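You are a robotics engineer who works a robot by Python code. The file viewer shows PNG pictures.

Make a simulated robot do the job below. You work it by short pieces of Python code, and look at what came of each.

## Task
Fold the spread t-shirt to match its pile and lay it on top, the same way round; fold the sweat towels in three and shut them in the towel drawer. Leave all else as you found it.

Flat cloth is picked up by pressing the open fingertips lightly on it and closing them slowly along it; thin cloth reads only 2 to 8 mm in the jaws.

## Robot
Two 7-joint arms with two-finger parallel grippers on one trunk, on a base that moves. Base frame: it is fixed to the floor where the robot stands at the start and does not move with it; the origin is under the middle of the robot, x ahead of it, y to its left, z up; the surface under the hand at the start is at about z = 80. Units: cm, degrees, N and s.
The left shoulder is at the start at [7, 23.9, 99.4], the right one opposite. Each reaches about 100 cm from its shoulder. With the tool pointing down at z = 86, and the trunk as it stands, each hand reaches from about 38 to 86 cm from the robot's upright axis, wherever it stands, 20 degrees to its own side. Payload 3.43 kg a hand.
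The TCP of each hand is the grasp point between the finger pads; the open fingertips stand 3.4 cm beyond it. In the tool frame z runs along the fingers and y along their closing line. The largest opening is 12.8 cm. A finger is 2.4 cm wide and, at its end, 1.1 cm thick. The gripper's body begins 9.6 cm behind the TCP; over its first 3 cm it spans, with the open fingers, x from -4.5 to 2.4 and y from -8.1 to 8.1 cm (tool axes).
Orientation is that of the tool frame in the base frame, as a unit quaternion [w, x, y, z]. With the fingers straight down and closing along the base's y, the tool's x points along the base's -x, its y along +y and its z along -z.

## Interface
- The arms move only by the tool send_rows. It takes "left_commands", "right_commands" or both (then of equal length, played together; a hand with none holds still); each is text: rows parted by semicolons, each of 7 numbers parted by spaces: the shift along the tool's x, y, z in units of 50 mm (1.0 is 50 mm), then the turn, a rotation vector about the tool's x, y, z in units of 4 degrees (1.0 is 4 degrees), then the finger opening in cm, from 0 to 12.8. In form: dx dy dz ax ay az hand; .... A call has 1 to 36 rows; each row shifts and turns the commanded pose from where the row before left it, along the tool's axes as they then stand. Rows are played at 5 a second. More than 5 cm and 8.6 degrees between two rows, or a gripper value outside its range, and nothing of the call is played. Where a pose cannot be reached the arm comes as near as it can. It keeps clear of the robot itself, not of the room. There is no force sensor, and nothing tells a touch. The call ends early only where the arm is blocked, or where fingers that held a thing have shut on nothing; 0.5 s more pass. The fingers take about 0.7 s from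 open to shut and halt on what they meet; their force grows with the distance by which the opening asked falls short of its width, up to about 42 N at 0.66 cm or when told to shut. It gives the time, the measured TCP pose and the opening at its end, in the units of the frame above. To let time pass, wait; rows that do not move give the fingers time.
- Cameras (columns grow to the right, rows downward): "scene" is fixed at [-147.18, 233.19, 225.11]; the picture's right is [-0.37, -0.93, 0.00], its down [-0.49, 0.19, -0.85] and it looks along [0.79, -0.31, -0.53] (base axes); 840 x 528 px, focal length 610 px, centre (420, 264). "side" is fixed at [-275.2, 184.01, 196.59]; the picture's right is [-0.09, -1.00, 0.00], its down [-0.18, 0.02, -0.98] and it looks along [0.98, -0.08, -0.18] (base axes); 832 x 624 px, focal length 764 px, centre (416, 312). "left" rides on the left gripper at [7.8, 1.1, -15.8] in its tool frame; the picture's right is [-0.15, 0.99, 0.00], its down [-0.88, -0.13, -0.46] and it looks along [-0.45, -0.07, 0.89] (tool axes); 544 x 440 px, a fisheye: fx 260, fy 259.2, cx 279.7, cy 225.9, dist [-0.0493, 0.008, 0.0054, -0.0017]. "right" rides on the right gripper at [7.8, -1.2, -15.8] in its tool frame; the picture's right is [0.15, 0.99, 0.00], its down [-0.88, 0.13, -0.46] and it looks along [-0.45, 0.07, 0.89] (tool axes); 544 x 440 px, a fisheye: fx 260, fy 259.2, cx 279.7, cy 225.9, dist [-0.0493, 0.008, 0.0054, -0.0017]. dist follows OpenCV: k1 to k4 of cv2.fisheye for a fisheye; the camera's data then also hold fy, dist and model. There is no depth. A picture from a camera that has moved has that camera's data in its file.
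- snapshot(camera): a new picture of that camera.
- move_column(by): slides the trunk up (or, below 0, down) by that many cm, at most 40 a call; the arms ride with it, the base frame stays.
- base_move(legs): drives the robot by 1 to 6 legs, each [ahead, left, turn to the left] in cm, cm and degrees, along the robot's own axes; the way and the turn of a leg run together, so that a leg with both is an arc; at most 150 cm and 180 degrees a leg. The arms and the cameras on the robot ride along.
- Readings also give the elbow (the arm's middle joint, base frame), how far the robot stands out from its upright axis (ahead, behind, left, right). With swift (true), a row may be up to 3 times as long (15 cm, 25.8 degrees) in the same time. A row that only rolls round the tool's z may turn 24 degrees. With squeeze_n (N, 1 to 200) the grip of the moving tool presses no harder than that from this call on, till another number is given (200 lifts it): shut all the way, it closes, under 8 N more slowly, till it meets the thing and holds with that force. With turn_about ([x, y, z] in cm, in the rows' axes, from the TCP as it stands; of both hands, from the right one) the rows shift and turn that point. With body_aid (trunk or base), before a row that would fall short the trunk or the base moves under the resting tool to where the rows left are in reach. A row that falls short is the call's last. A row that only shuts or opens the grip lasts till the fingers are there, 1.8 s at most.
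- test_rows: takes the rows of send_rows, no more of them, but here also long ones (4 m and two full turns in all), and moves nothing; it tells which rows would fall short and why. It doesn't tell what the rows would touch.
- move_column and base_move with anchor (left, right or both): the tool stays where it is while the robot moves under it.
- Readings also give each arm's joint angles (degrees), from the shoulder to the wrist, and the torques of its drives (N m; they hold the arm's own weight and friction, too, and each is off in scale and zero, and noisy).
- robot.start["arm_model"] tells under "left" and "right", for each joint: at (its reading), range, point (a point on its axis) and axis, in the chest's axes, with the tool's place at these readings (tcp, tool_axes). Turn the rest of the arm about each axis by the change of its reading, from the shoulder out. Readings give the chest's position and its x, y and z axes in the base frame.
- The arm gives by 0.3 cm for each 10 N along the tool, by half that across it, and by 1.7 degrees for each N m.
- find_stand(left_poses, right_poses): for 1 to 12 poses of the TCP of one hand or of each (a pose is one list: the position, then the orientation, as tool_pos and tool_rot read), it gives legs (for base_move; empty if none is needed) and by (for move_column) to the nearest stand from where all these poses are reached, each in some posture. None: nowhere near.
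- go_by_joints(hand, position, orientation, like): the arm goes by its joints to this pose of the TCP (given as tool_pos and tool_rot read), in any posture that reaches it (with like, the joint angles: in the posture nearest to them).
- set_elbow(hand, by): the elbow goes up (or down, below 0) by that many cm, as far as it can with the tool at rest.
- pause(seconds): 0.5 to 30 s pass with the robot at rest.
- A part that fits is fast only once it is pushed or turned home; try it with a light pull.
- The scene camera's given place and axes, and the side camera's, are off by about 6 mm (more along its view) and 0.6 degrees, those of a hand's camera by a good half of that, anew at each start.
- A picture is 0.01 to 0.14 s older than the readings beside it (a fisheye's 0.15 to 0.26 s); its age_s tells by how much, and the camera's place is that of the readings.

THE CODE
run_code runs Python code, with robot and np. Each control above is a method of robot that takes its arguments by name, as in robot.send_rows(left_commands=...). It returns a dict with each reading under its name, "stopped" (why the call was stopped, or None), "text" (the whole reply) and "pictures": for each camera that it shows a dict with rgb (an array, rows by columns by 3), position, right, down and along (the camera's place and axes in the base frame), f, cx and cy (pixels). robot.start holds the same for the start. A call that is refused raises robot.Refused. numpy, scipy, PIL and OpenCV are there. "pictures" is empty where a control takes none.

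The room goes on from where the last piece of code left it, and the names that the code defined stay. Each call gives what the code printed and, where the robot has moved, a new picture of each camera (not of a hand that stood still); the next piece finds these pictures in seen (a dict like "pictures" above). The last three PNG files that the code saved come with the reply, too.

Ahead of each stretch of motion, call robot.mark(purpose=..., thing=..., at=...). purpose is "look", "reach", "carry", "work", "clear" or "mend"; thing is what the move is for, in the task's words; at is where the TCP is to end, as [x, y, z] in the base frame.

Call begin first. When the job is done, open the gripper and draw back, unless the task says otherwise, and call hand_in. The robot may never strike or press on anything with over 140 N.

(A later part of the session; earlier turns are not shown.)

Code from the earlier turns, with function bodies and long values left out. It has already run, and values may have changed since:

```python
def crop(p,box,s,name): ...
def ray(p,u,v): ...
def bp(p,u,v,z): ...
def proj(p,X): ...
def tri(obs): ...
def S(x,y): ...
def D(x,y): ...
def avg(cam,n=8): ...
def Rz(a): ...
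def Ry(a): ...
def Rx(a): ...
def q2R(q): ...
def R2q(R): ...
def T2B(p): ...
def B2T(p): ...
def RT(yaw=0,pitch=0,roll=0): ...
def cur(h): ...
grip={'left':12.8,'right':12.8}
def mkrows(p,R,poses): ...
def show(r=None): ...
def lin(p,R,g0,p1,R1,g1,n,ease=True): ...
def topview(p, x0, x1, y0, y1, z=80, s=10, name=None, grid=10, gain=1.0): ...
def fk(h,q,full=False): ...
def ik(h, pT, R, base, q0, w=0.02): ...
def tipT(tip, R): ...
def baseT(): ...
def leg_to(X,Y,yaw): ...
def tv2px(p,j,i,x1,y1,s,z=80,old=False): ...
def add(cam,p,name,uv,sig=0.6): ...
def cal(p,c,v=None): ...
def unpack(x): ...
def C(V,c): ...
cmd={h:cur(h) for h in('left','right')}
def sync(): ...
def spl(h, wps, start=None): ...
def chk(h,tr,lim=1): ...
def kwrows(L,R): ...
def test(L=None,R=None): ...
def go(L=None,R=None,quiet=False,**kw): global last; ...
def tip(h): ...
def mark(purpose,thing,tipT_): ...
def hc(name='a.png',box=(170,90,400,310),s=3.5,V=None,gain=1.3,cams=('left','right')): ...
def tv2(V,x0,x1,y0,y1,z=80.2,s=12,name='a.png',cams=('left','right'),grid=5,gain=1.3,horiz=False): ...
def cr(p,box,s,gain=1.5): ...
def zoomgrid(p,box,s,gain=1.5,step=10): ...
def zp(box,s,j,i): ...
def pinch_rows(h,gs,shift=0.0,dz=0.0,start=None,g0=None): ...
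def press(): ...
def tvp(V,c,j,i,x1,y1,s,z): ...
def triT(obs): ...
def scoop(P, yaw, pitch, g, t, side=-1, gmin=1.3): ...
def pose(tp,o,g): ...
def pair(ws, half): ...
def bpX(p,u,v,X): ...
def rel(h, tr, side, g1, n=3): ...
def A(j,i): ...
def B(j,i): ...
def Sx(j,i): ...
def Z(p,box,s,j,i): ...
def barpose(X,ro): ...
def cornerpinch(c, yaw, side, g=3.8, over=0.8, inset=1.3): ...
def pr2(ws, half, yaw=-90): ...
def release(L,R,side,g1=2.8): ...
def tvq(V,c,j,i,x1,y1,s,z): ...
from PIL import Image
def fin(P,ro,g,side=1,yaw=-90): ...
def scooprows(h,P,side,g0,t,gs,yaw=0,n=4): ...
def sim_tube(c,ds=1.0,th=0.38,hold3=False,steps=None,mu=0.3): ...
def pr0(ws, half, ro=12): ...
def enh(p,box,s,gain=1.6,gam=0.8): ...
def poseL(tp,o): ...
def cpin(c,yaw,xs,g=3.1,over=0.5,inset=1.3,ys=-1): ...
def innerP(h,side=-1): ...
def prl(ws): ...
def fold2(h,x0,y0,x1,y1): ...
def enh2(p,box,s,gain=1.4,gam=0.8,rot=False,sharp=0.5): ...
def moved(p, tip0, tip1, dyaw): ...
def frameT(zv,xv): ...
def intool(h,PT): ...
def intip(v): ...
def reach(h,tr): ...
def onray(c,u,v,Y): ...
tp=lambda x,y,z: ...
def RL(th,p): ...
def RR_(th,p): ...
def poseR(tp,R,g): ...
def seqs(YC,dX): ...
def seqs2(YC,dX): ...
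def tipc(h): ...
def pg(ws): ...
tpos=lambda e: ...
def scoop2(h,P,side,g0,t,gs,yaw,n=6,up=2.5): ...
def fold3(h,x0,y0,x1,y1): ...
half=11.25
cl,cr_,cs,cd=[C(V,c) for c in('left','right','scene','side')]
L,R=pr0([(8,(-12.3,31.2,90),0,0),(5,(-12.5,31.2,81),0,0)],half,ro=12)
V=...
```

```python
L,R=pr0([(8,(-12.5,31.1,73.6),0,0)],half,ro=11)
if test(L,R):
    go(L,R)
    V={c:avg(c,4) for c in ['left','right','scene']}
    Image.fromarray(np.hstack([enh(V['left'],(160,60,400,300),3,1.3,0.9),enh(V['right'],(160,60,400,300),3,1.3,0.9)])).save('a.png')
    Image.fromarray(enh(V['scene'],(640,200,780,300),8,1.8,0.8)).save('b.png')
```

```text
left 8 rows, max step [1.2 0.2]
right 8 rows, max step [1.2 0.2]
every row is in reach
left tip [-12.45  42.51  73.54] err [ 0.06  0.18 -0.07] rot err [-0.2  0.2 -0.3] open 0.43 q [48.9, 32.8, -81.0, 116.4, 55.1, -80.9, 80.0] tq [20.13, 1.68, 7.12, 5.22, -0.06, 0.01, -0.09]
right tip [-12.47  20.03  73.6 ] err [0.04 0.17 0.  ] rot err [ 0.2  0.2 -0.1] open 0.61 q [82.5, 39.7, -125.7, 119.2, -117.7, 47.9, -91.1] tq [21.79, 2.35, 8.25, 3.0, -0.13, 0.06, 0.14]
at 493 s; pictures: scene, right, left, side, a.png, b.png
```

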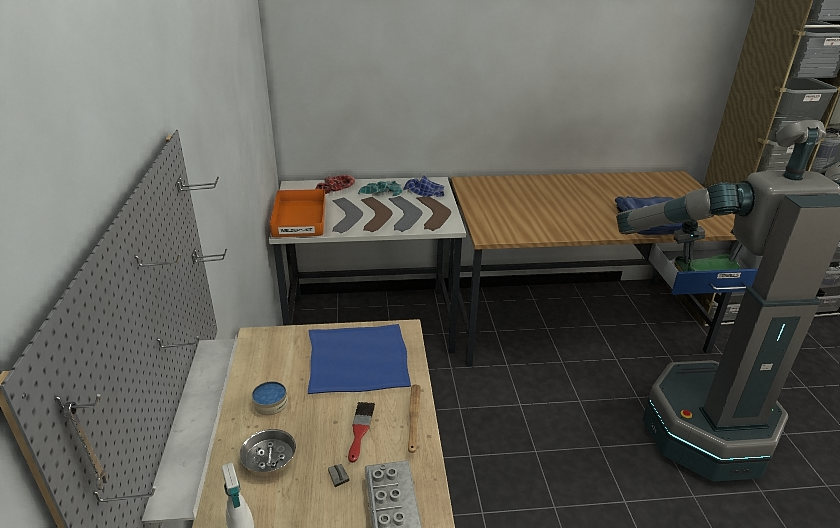

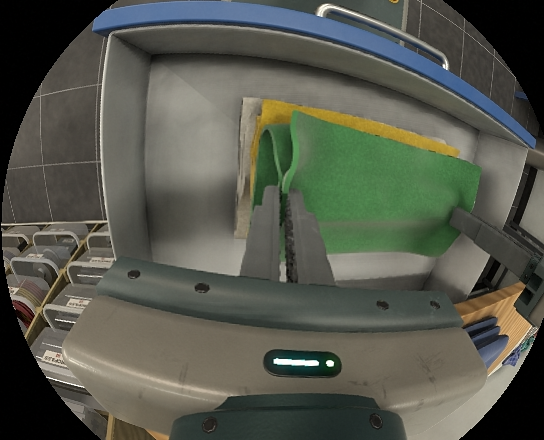

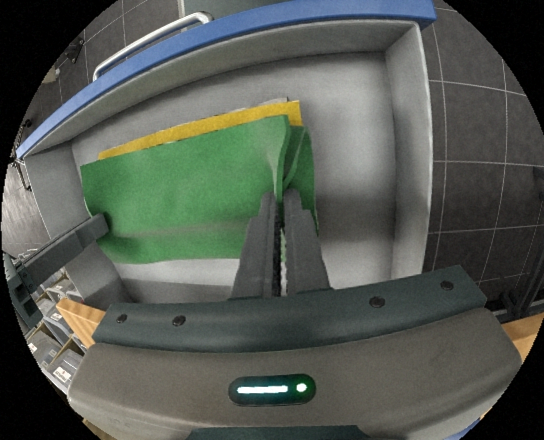

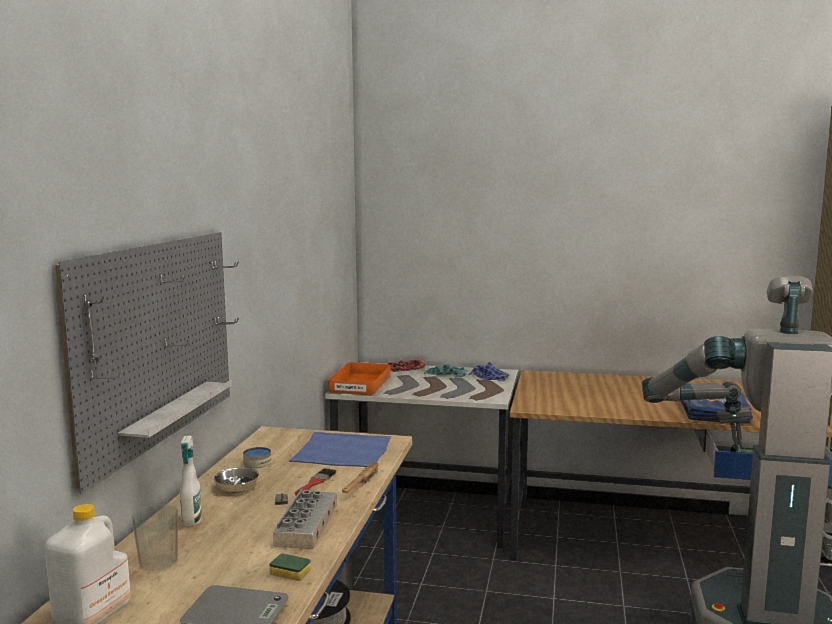

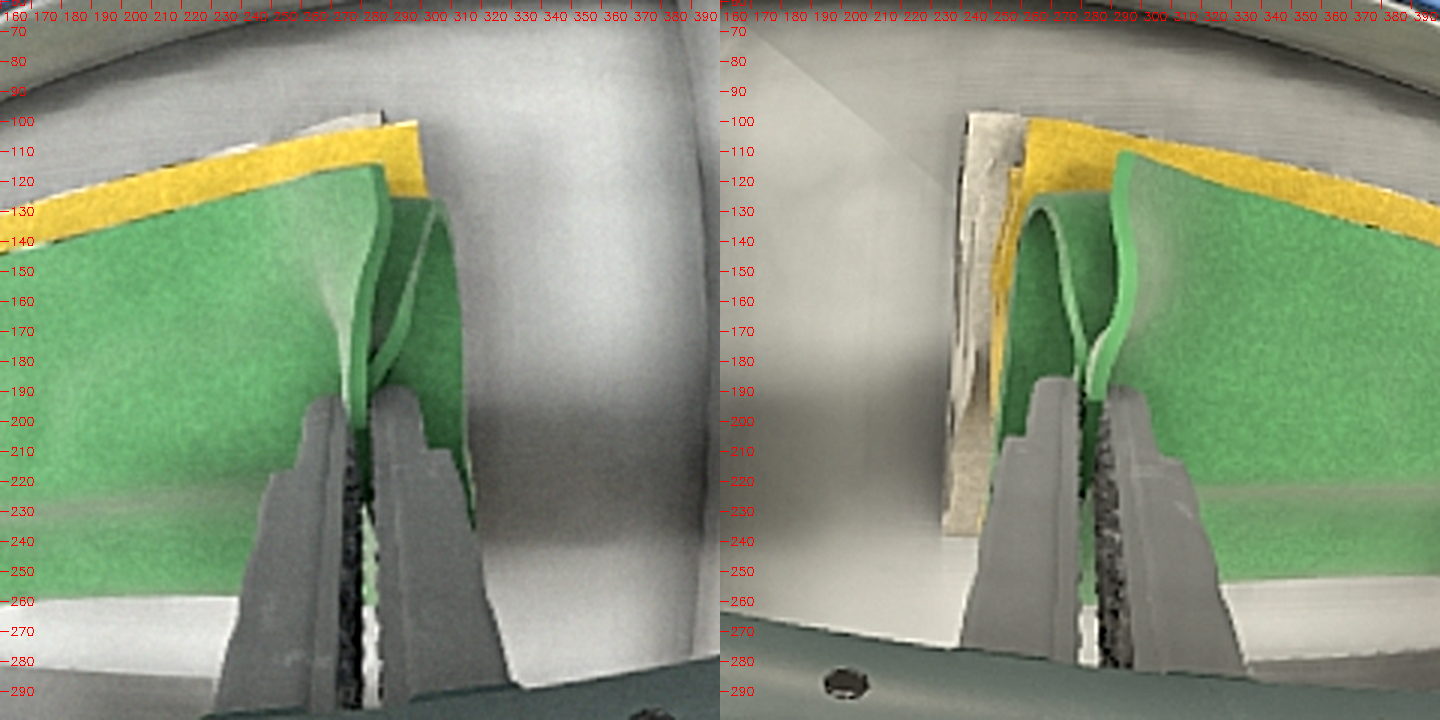

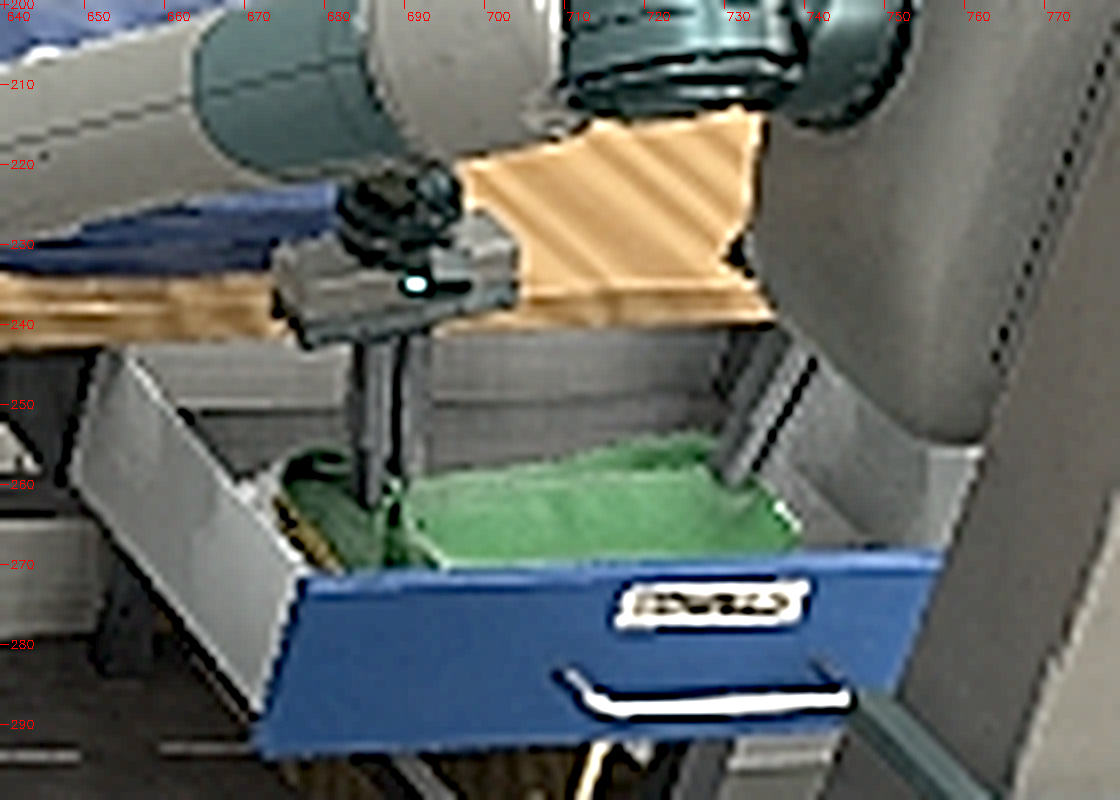

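```python
L,R=pr0([(6,(-13.3,31.1,70.1),0,0)],half,ro=10)
if test(L,R):
    go(L,R)
    V={c:avg(c,4) for c in ['left','right','scene']}
    Image.fromarray(np.hstack([enh(V['left'],(160,60,400,300),3,1.3,0.9),enh(V['right'],(160,60,400,300),3,1.3,0.9)])).save('a.png')
    tv2(V,-26,2,10,52,70,16,'b.png',horiz=True)
```

```text
left 6 rows, max step [0.8 0.2]
right 6 rows, max step [0.8 0.2]
every row is in reach
left tip [-13.38  42.47  70.14] err [-0.08  0.14  0.03] rot err [-0.3  0.3  0.2] open 0.43 q [46.2, 31.8, -82.6, 113.7, 51.5, -79.3, 79.9] tq [18.56, 1.32, 6.15, 5.14, -0.21, 0.17, -0.13]
right tip [-13.27  20.07  70.13] err [0.04 0.22 0.03] rot err [-0.   0.2  0. ] open 0.61 q [76.5, 39.0, -123.4, 116.5, -121.8, 49.6, -90.7] tq [20.15, 1.99, 7.79, 3.08, -0.15, 0.0, 0.16]
at 495 s; pictures: scene, right, left, side, a.png, b.png
```

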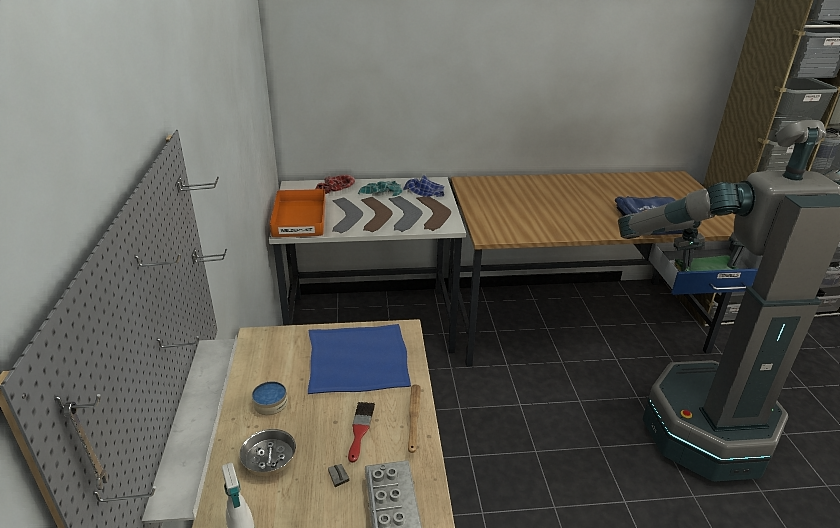

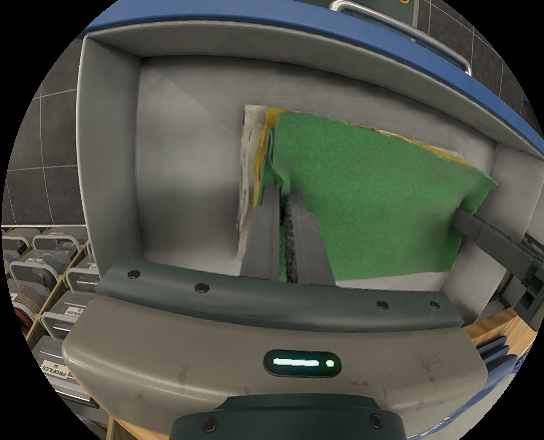

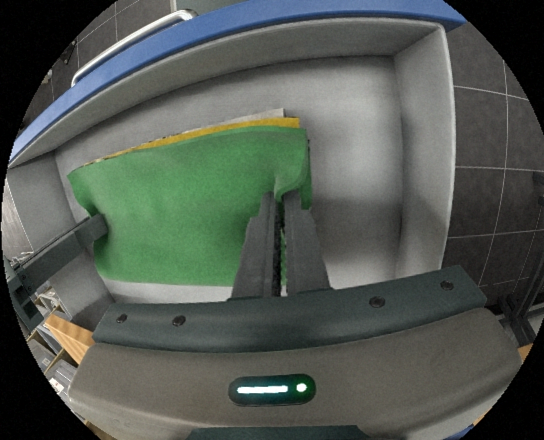

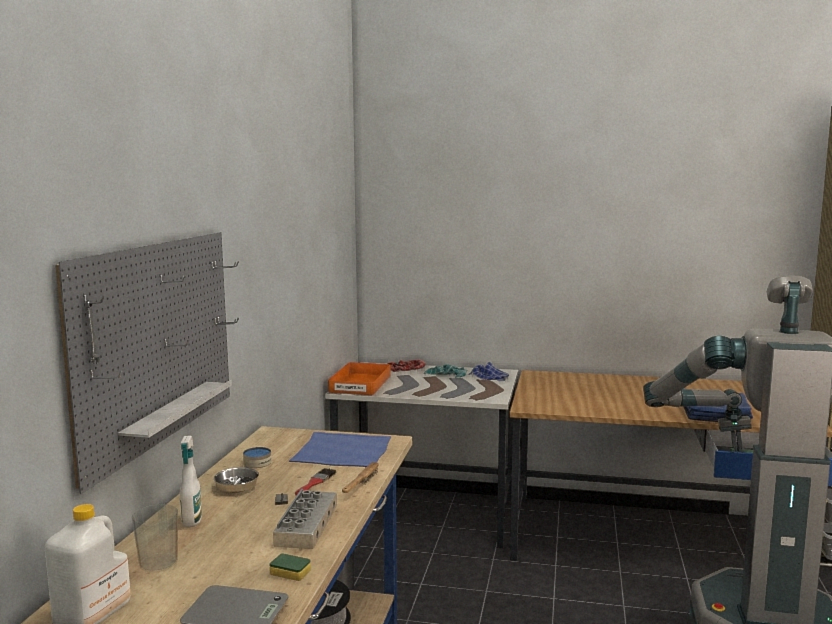

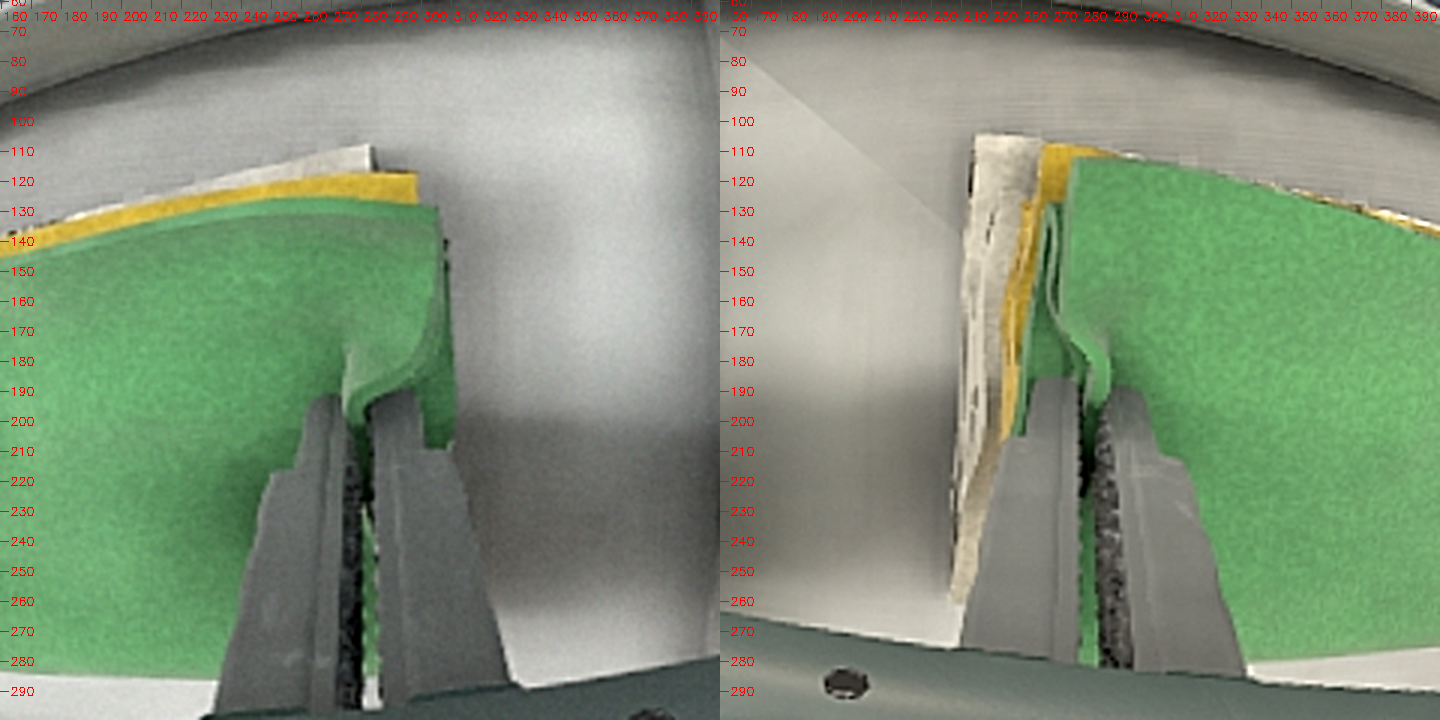

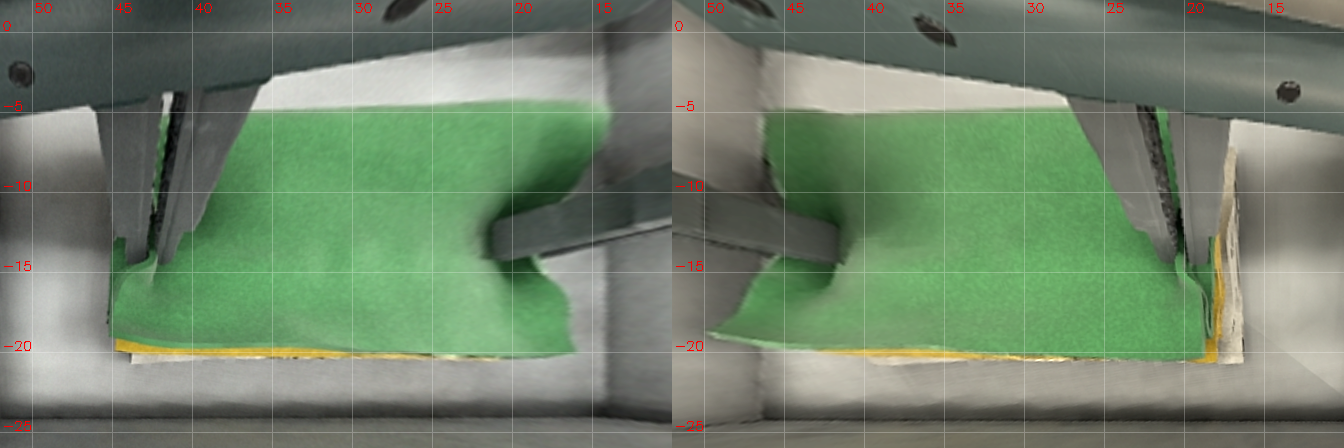

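```python
L=[(*cmd['left'],0)];R=[(*cmd['right'],0)]
L1=rel('left',L,-1,3.8,4);R1=rel('right',R,+1,3.8,4)
tl,tr_=tpos(L1[-1]),tpos(R1[-1]);print(tl,tr_)
L2=L1+[L1[-1]]; R2=R1+[R1[-1]]
g0=dict(grip); grip['left']=grip['right']=3.8
L2+=spl('left',[(4,tl+[0,0.7,4],(0,0,-10),3.8),(4,tl+[-1.5,2.5,12],(0,0,-8),3.8)],start=L2[-1][:2])
R2+=spl('right',[(4,tr_+[0,-0.7,4],(0,0,10),3.8),(4,tr_+[-2.5,0,12],(0,0,8),3.8)],start=R2[-1][:2])
grip.update(g0)
if test(L2,R2):
    mark('clear','green sweat towel',tr_+[-2.5,0,12]); go(L2,R2)
    V={c:avg(c,5) for c in ['left','right','scene']}
    Image.fromarray(np.hstack([enh(V['left'],(100,60,400,280),2.6,1.3,0.9),enh(V['right'],(160,60,460,280),2.6,1.3,0.9)])).save('a.png')
    tv2(V,-26,2,10,52,70.5,16,'b.png',horiz=True)
    Image.fromarray(enh(V['scene'],(640,220,780,300),8,1.8,0.8)).save('c.png')
```

```text
[-13.3         43.87645202  69.83084532] [-13.3         18.32354798  69.83084532]
left 13 rows, max step [2.5 0.6]
right 13 rows, max step [2.6 0.6]
every row is in reach
left tip [-14.84  46.63  81.77] err [-0.03  0.27 -0.07] rot err [-0.3  0.2  0.2] open 3.83 q [54.7, 37.8, -78.1, 129.1, 62.2, -90.3, 86.6] tq [20.43, 1.73, 7.44, 3.99, 0.01, 0.04, -0.05]
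right tip [-15.76  18.49  81.86] err [0.04 0.16 0.03] rot err [ 0.1 -0.  -0.1] open 3.81 q [89.1, 44.6, -121.8, 132.3, -114.3, 59.1, -87.2] tq [20.78, 1.26, 8.54, 2.95, -0.07, 0.07, 0.09]
at 498 s; pictures: scene, right, left, side, a.png, b.png, c.png
```

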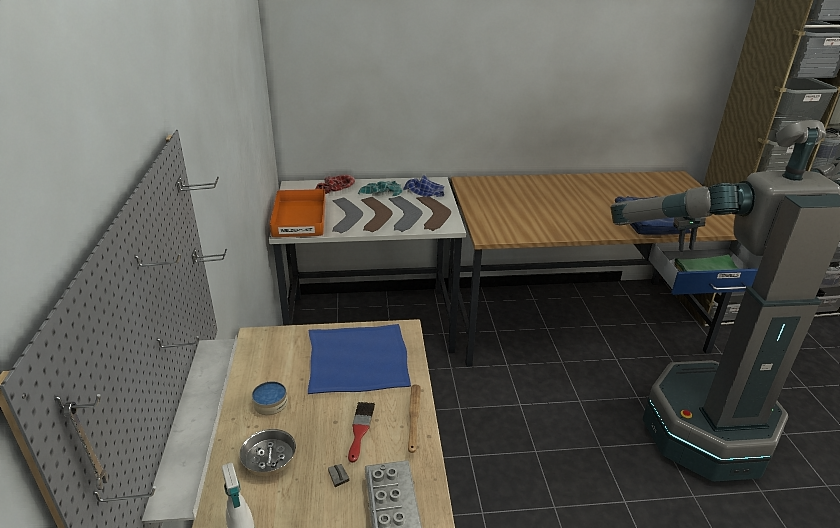

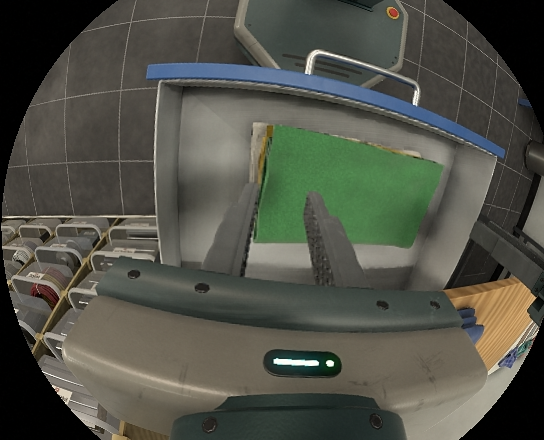

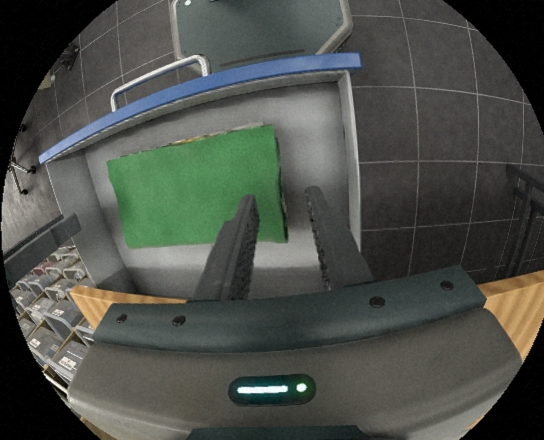

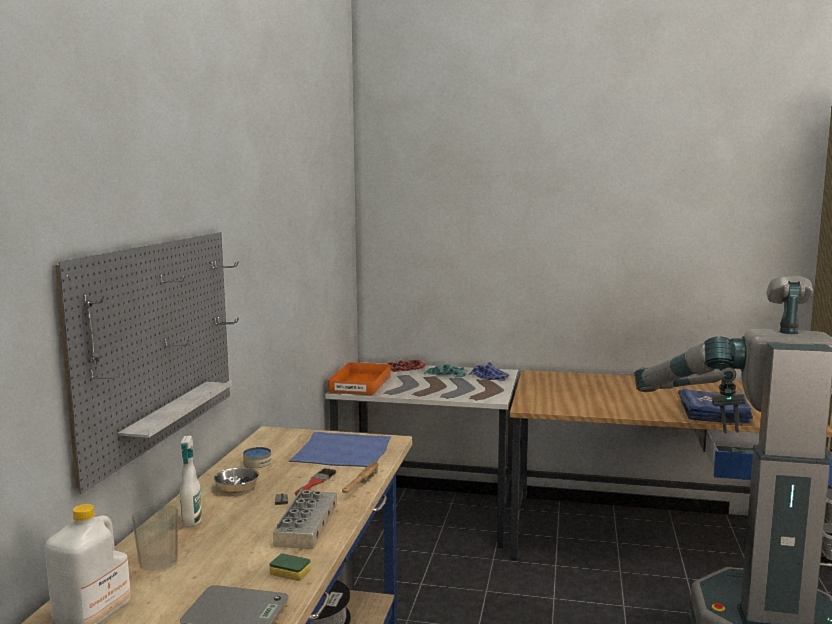

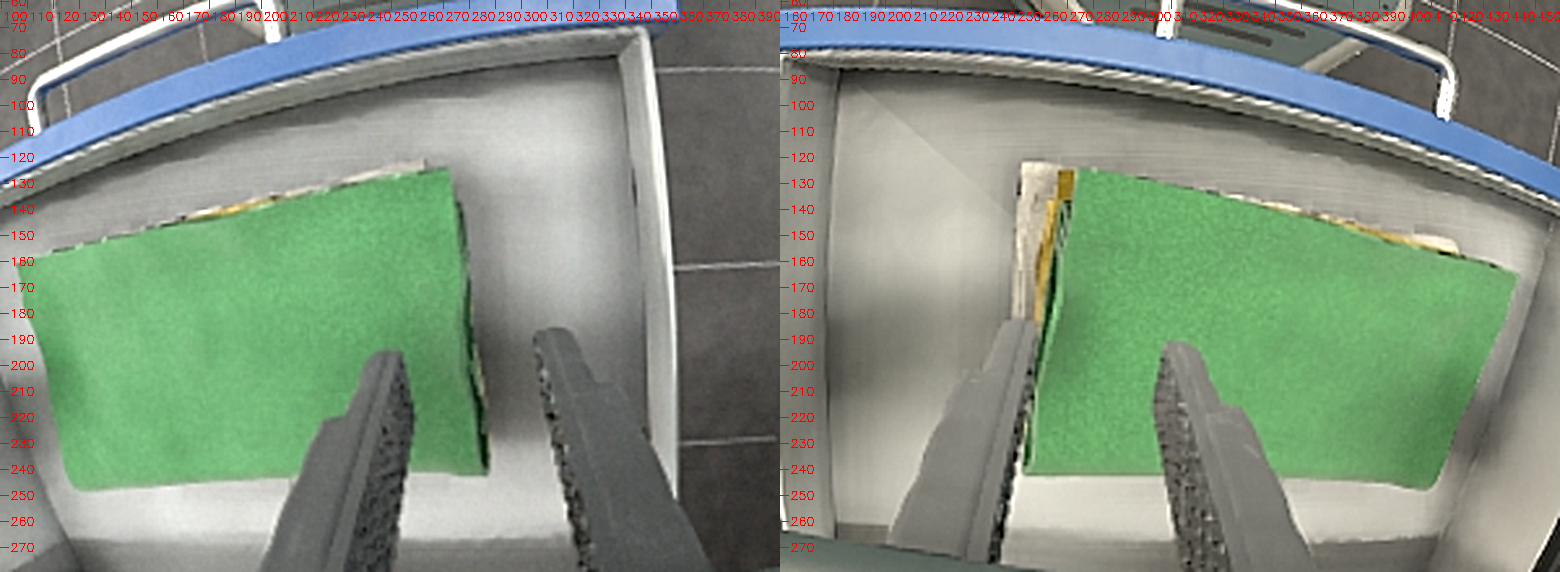

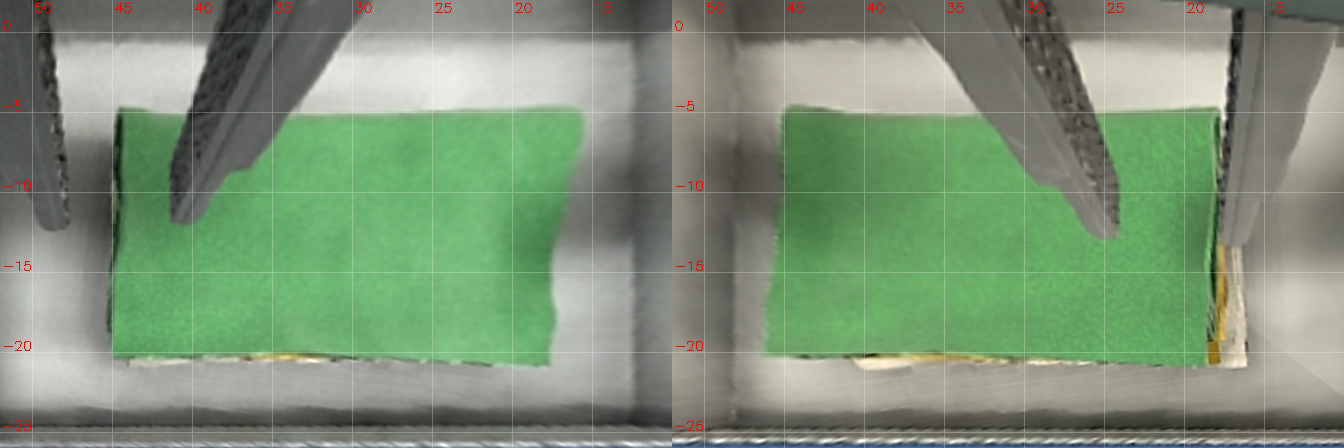

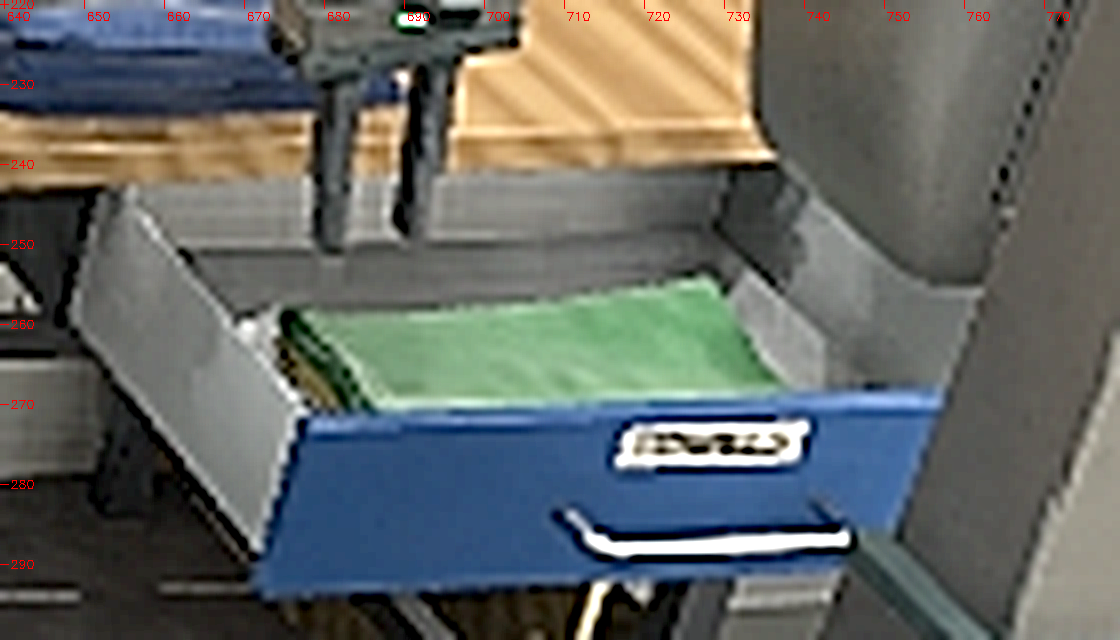

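```python
cl,cr_=C(V,'left'),C(V,'right')
for a,b in[((123,247),(254,242)),((282,241),(409,247.5)),((107,160),(273,125.5)),((272,125),(443,165))]: print(triT([(cl,*a),(cr_,*b)]))
print('bar',[B2T(bp(cr_,u,v,70)).round(1) for u,v in[(319,53),(360,62),(410,81)]],[B2T(bp(cl,u,v,70)).round(1) for u,v in[(117,93),(155,75),(196,58)]])
def pushtip(X,pi): return (X-1.785/np.cos(np.radians(pi))+1.8*np.tan(np.radians(pi)),29.9,70-1.8)
for p0_ in(0,-10,-20):
    R=spl('right',[(8,(-31,27,81.5),(0,p0_,3),2.5),(4,(-35.2,29.9,75),(0,p0_,0),2),(4,np.array(pushtip(-31,p0_))-[1.2,0,0],(0,p0_,0),2),(18,pushtip(-2.85,18),(0,18,0),2)])
    L=spl('left',[(10,(-12,60,96),(0,10,0),3.8)]); L+=[L[-1]]*(len(R)-len(L))
    print(p0_); test(L,R)
```

```text
(array([-6.5, 17.7, 73.2]), array([0.06, 0.06]))
(array([-5.2, 44.1, 71.1]), array([0.11, 0.11]))
(array([-20.8,  18.5,  70.9]), array([0.1, 0.1]))
(array([-20.3,  45.1,  71.4]), array([0., 0.]))
bar [array([-30.8,  22.7,  70. ]), array([-31.1,  28.2,  70. ]), array([-31. ,  36.3,  70. ])] [array([-30.6,  23. ,  70. ]), array([-30.6,  30.5,  70. ]), array([-30.8,  36.9,  70. ])]
0
left 34 rows, max step [2.6 1.7]
right 34 rows, max step [2.7 1.3]
right hand would fall short: row 6, 7, 8 (row 6: joint 4 at its end (1 is at the shoulder); short by 1.7 cm and 0.0 degrees; another posture of the arm reaches the last pose; with body_aid the robot looks for a place from which the rows are in reach)
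-10
left 34 rows, max step [2.6 1.7]
right 34 rows, max step [2.6 2.1]
every row is in reach
-20
left 34 rows, max step [2.6 1.7]
right 34 rows, max step [2.5 3.3]
every row is in reach
at 498 s; pictures: scene, side
```

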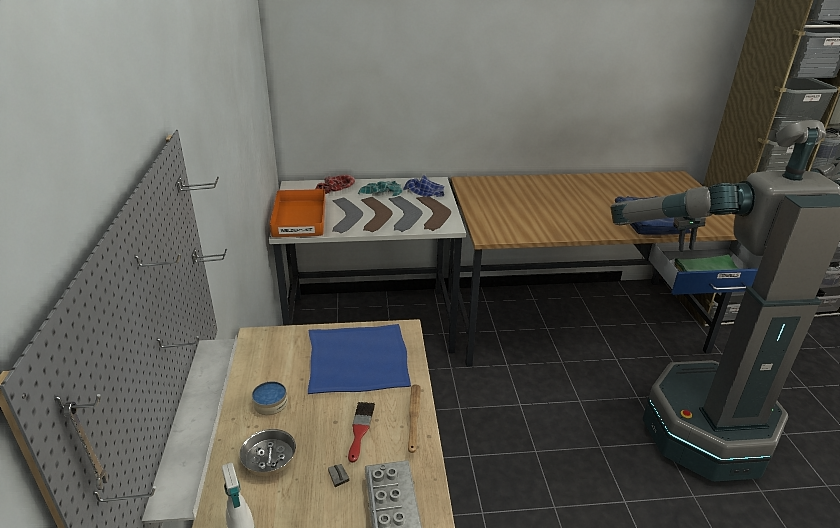

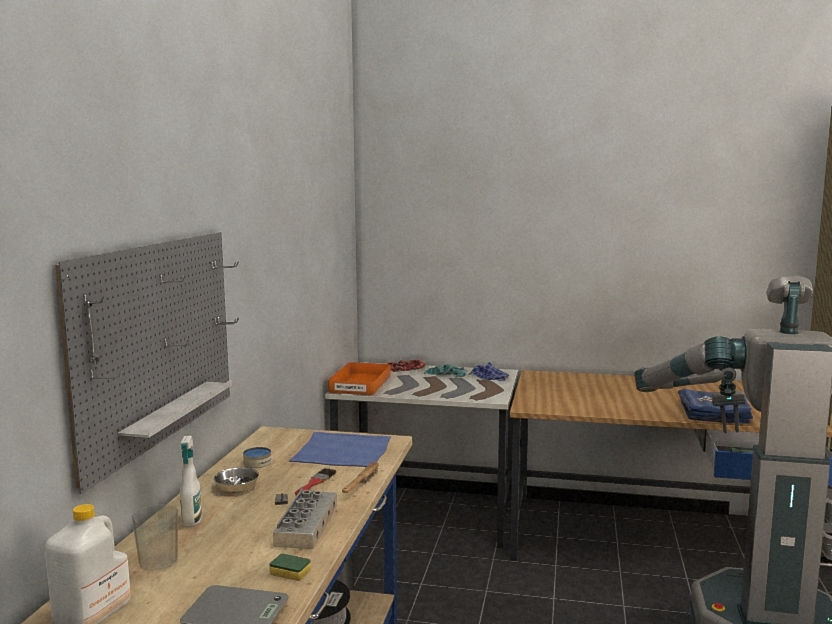

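```python
R=spl('right',[(8,(-31,27,81.5),(0,-12,3),3.8),(4,(-35.0,29.7,75),(0,-12,0),3.8),(4,np.array(pushtip(-31,-10))-[0.8,0.2,0],(0,-10,0),3.8)])
L=spl('left',[(12,(-13,60,96),(0,10,0),3.8)]); L+=[L[-1]]*(len(R)-len(L))
if test(L,R):
    mark('reach','towel drawer',tpos(R[-1])); go(L,R)
    V={c:avg(c,3) for c in ['left','right','scene']}
    Image.fromarray(enh(V['right'],(160,100,400,300),3,1.3,0.9)).save('a.png')
```

```text
left 16 rows, max step [2.1 1.4]
right 16 rows, max step [2.6 2.1]
every row is in reach
left tip [-12.99  60.25  95.87] err [ 0.    0.26 -0.13] rot err [-0.1 -0.1 -0.1] open 3.83 q [68.1, 53.9, -69.3, 142.7, 73.9, -100.7, 84.0] tq [19.02, 2.36, 6.55, 0.96, -0.28, -0.06, -0.08]
right tip [-33.92  29.89  68.17] err [ 0.02  0.19 -0.03] rot err [-0.   0.2  0. ] open 3.81 q [65.4, 16.5, -126.7, 127.0, -128.1, 68.9, -57.6] tq [17.73, 0.51, 6.9, 5.5, -0.07, 0.0, 0.09]
at 503 s; pictures: scene, right, left, side, a.png
```

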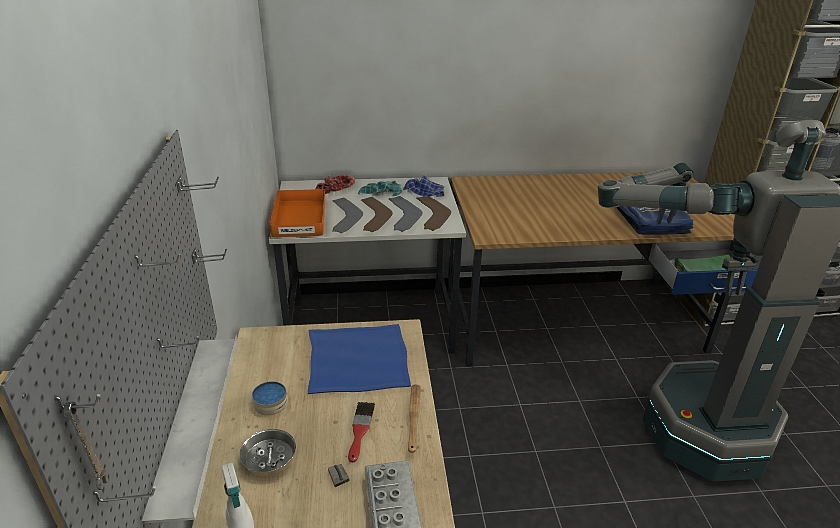

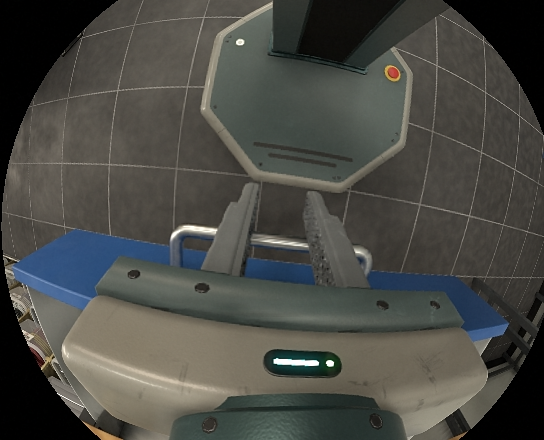

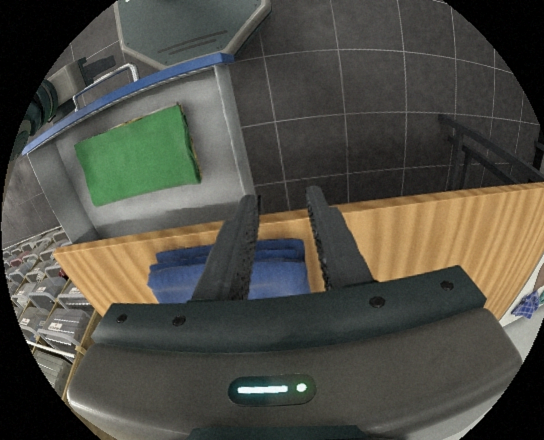

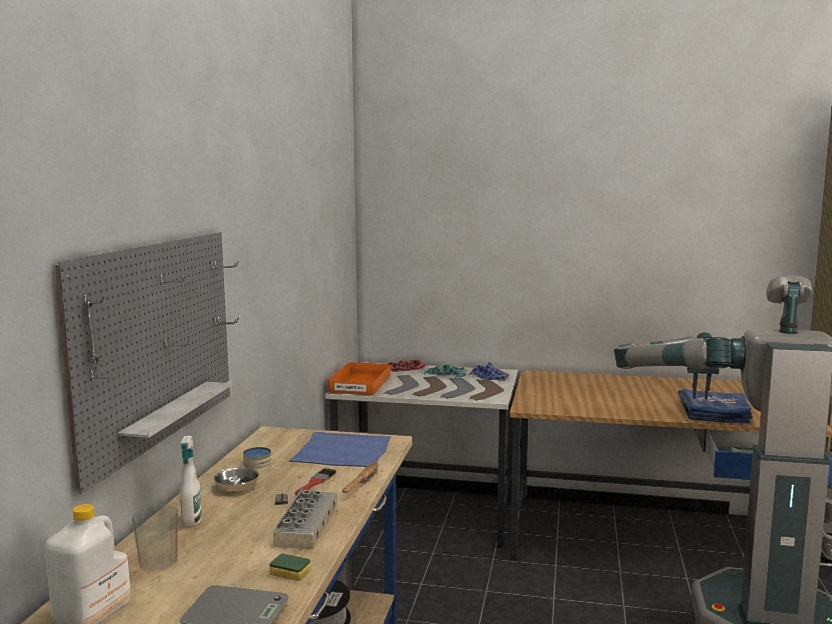

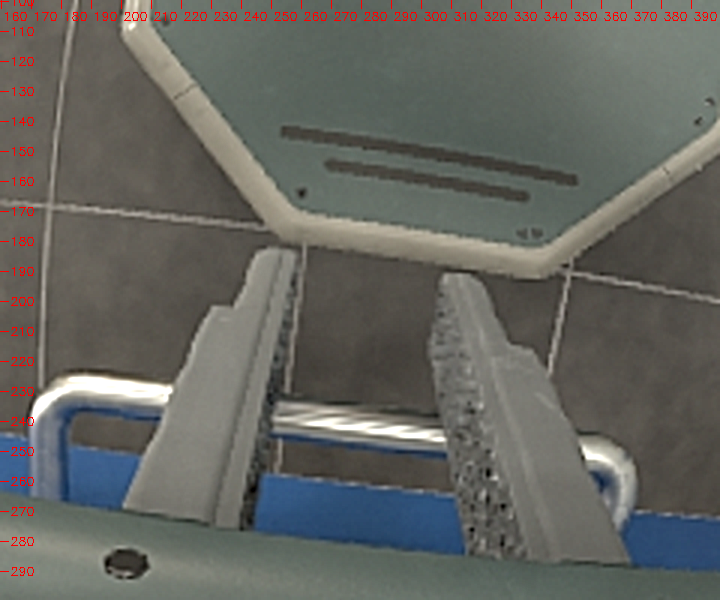

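```python
pt=lambda X,pi: np.array(pushtip(X,pi))-[0,0.1,0]
R=spl('right',[(3,pt(-30,-9),(0,-9,0),3.8),(17,pt(-5,16),(0,16,0),3.8),(6,pt(-2.8,17),(0,17,0),3.8)])
if test(None,R):
    mark('work','towel drawer',tpos(R[-1])); go(None,R)
    V={c:avg(c,4) for c in ['left','right','scene','side']}
    Image.fromarray(enh(V['right'],(120,100,440,300),3,1.3,0.9)).save('a.png')
    Image.fromarray(np.hstack([enh(V['scene'],(620,200,760,300),5,1.8,0.8),enh(V['side'],(670,390,810,490),5,1.8,0.8)])).save('b.png')
    Image.fromarray(enh(V['left'],(20,160,300,300),4,1.5,0.9)).save('c.png')
```

```text
right 26 rows, max step [1.7 1.8]
every row is in reach
right tip [-4.19 30.   68.19] err [-0.05  0.22 -0.  ] rot err [-0.2  0.4  0.2] open 3.8 q [75.8, 17.1, -124.8, 105.4, -136.0, 62.7, -70.6] tq [25.56, 0.21, 9.1, 2.2, -0.59, 0.23, 0.08]
at 508 s; pictures: scene, right, side, a.png, b.png, c.png
```

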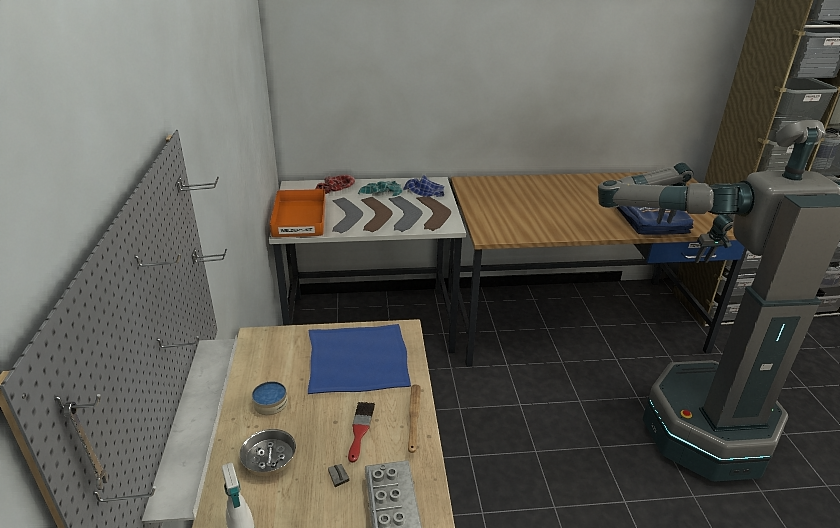

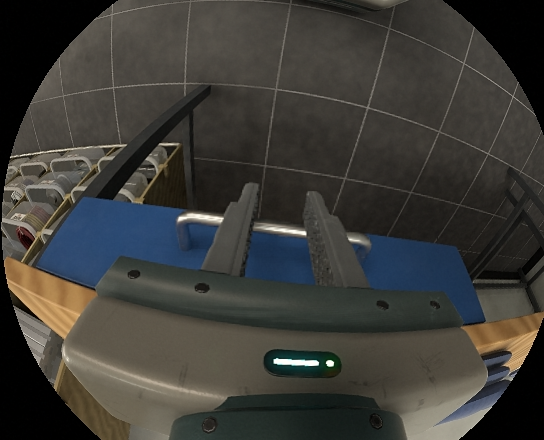

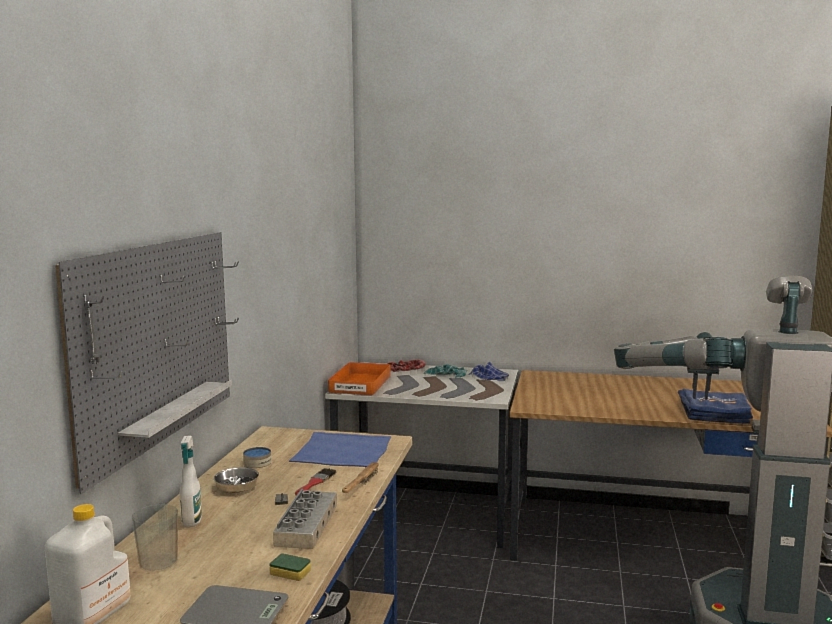

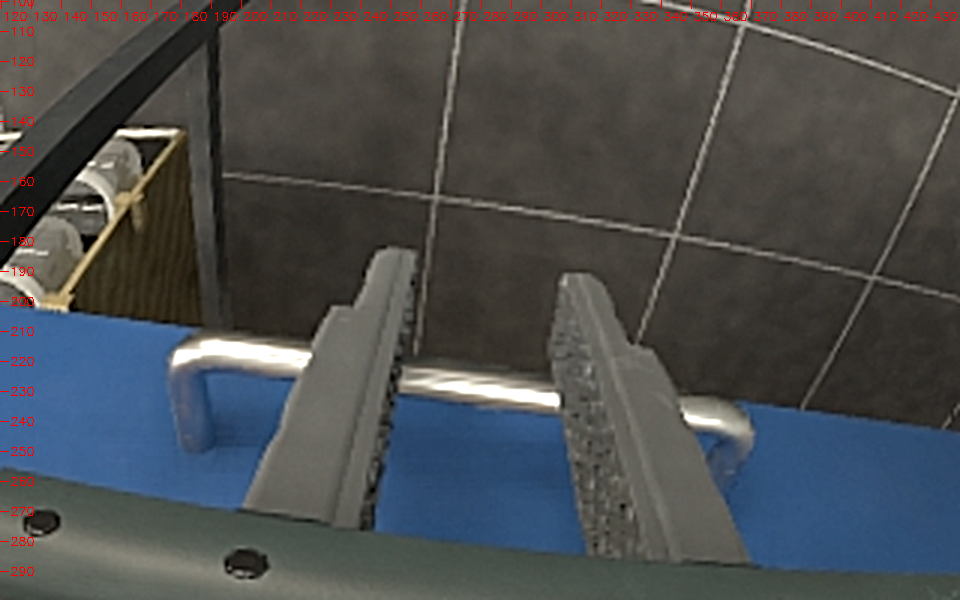

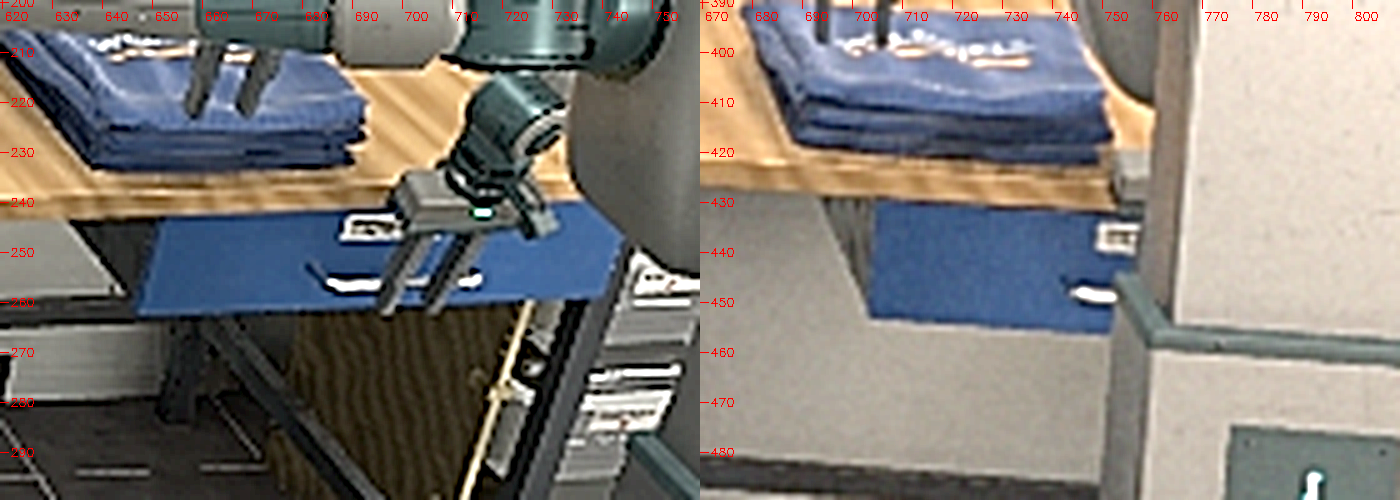

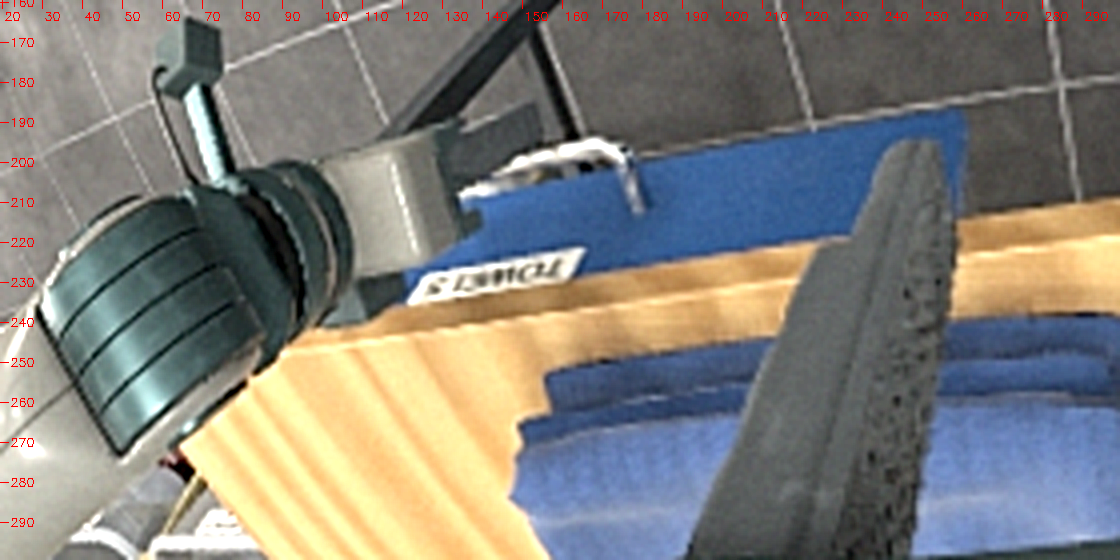

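```python
cr_=C(V,'right')
print('bar',[B2T(bp(cr_,u,v,70)).round(2) for u,v in[(200,217.5),(280,228.5),(352,237.5)]])
S=robot.start['pictures']; print(S.keys())
Vs={c:avg(c,10) for c in('scene','side')}
Image.fromarray(np.vstack([np.hstack([enh(S['scene'],(630,230,730,275),8,1.8,0.8),enh(S['side'],(685,418,785,463),8,1.8,0.8)]),np.hstack([enh(Vs['scene'],(630,230,730,275),8,1.8,0.8),enh(Vs['side'],(685,418,785,463),8,1.8,0.8)])])).save('a.png')
```

```text
bar [array([-2.88, 23.62, 70.  ]), array([-2.83, 30.12, 70.  ]), array([-2.86, 36.17, 70.  ])]
dict_keys(['scene', 'right', 'left', 'side'])
at 508 s; pictures: a.png
```

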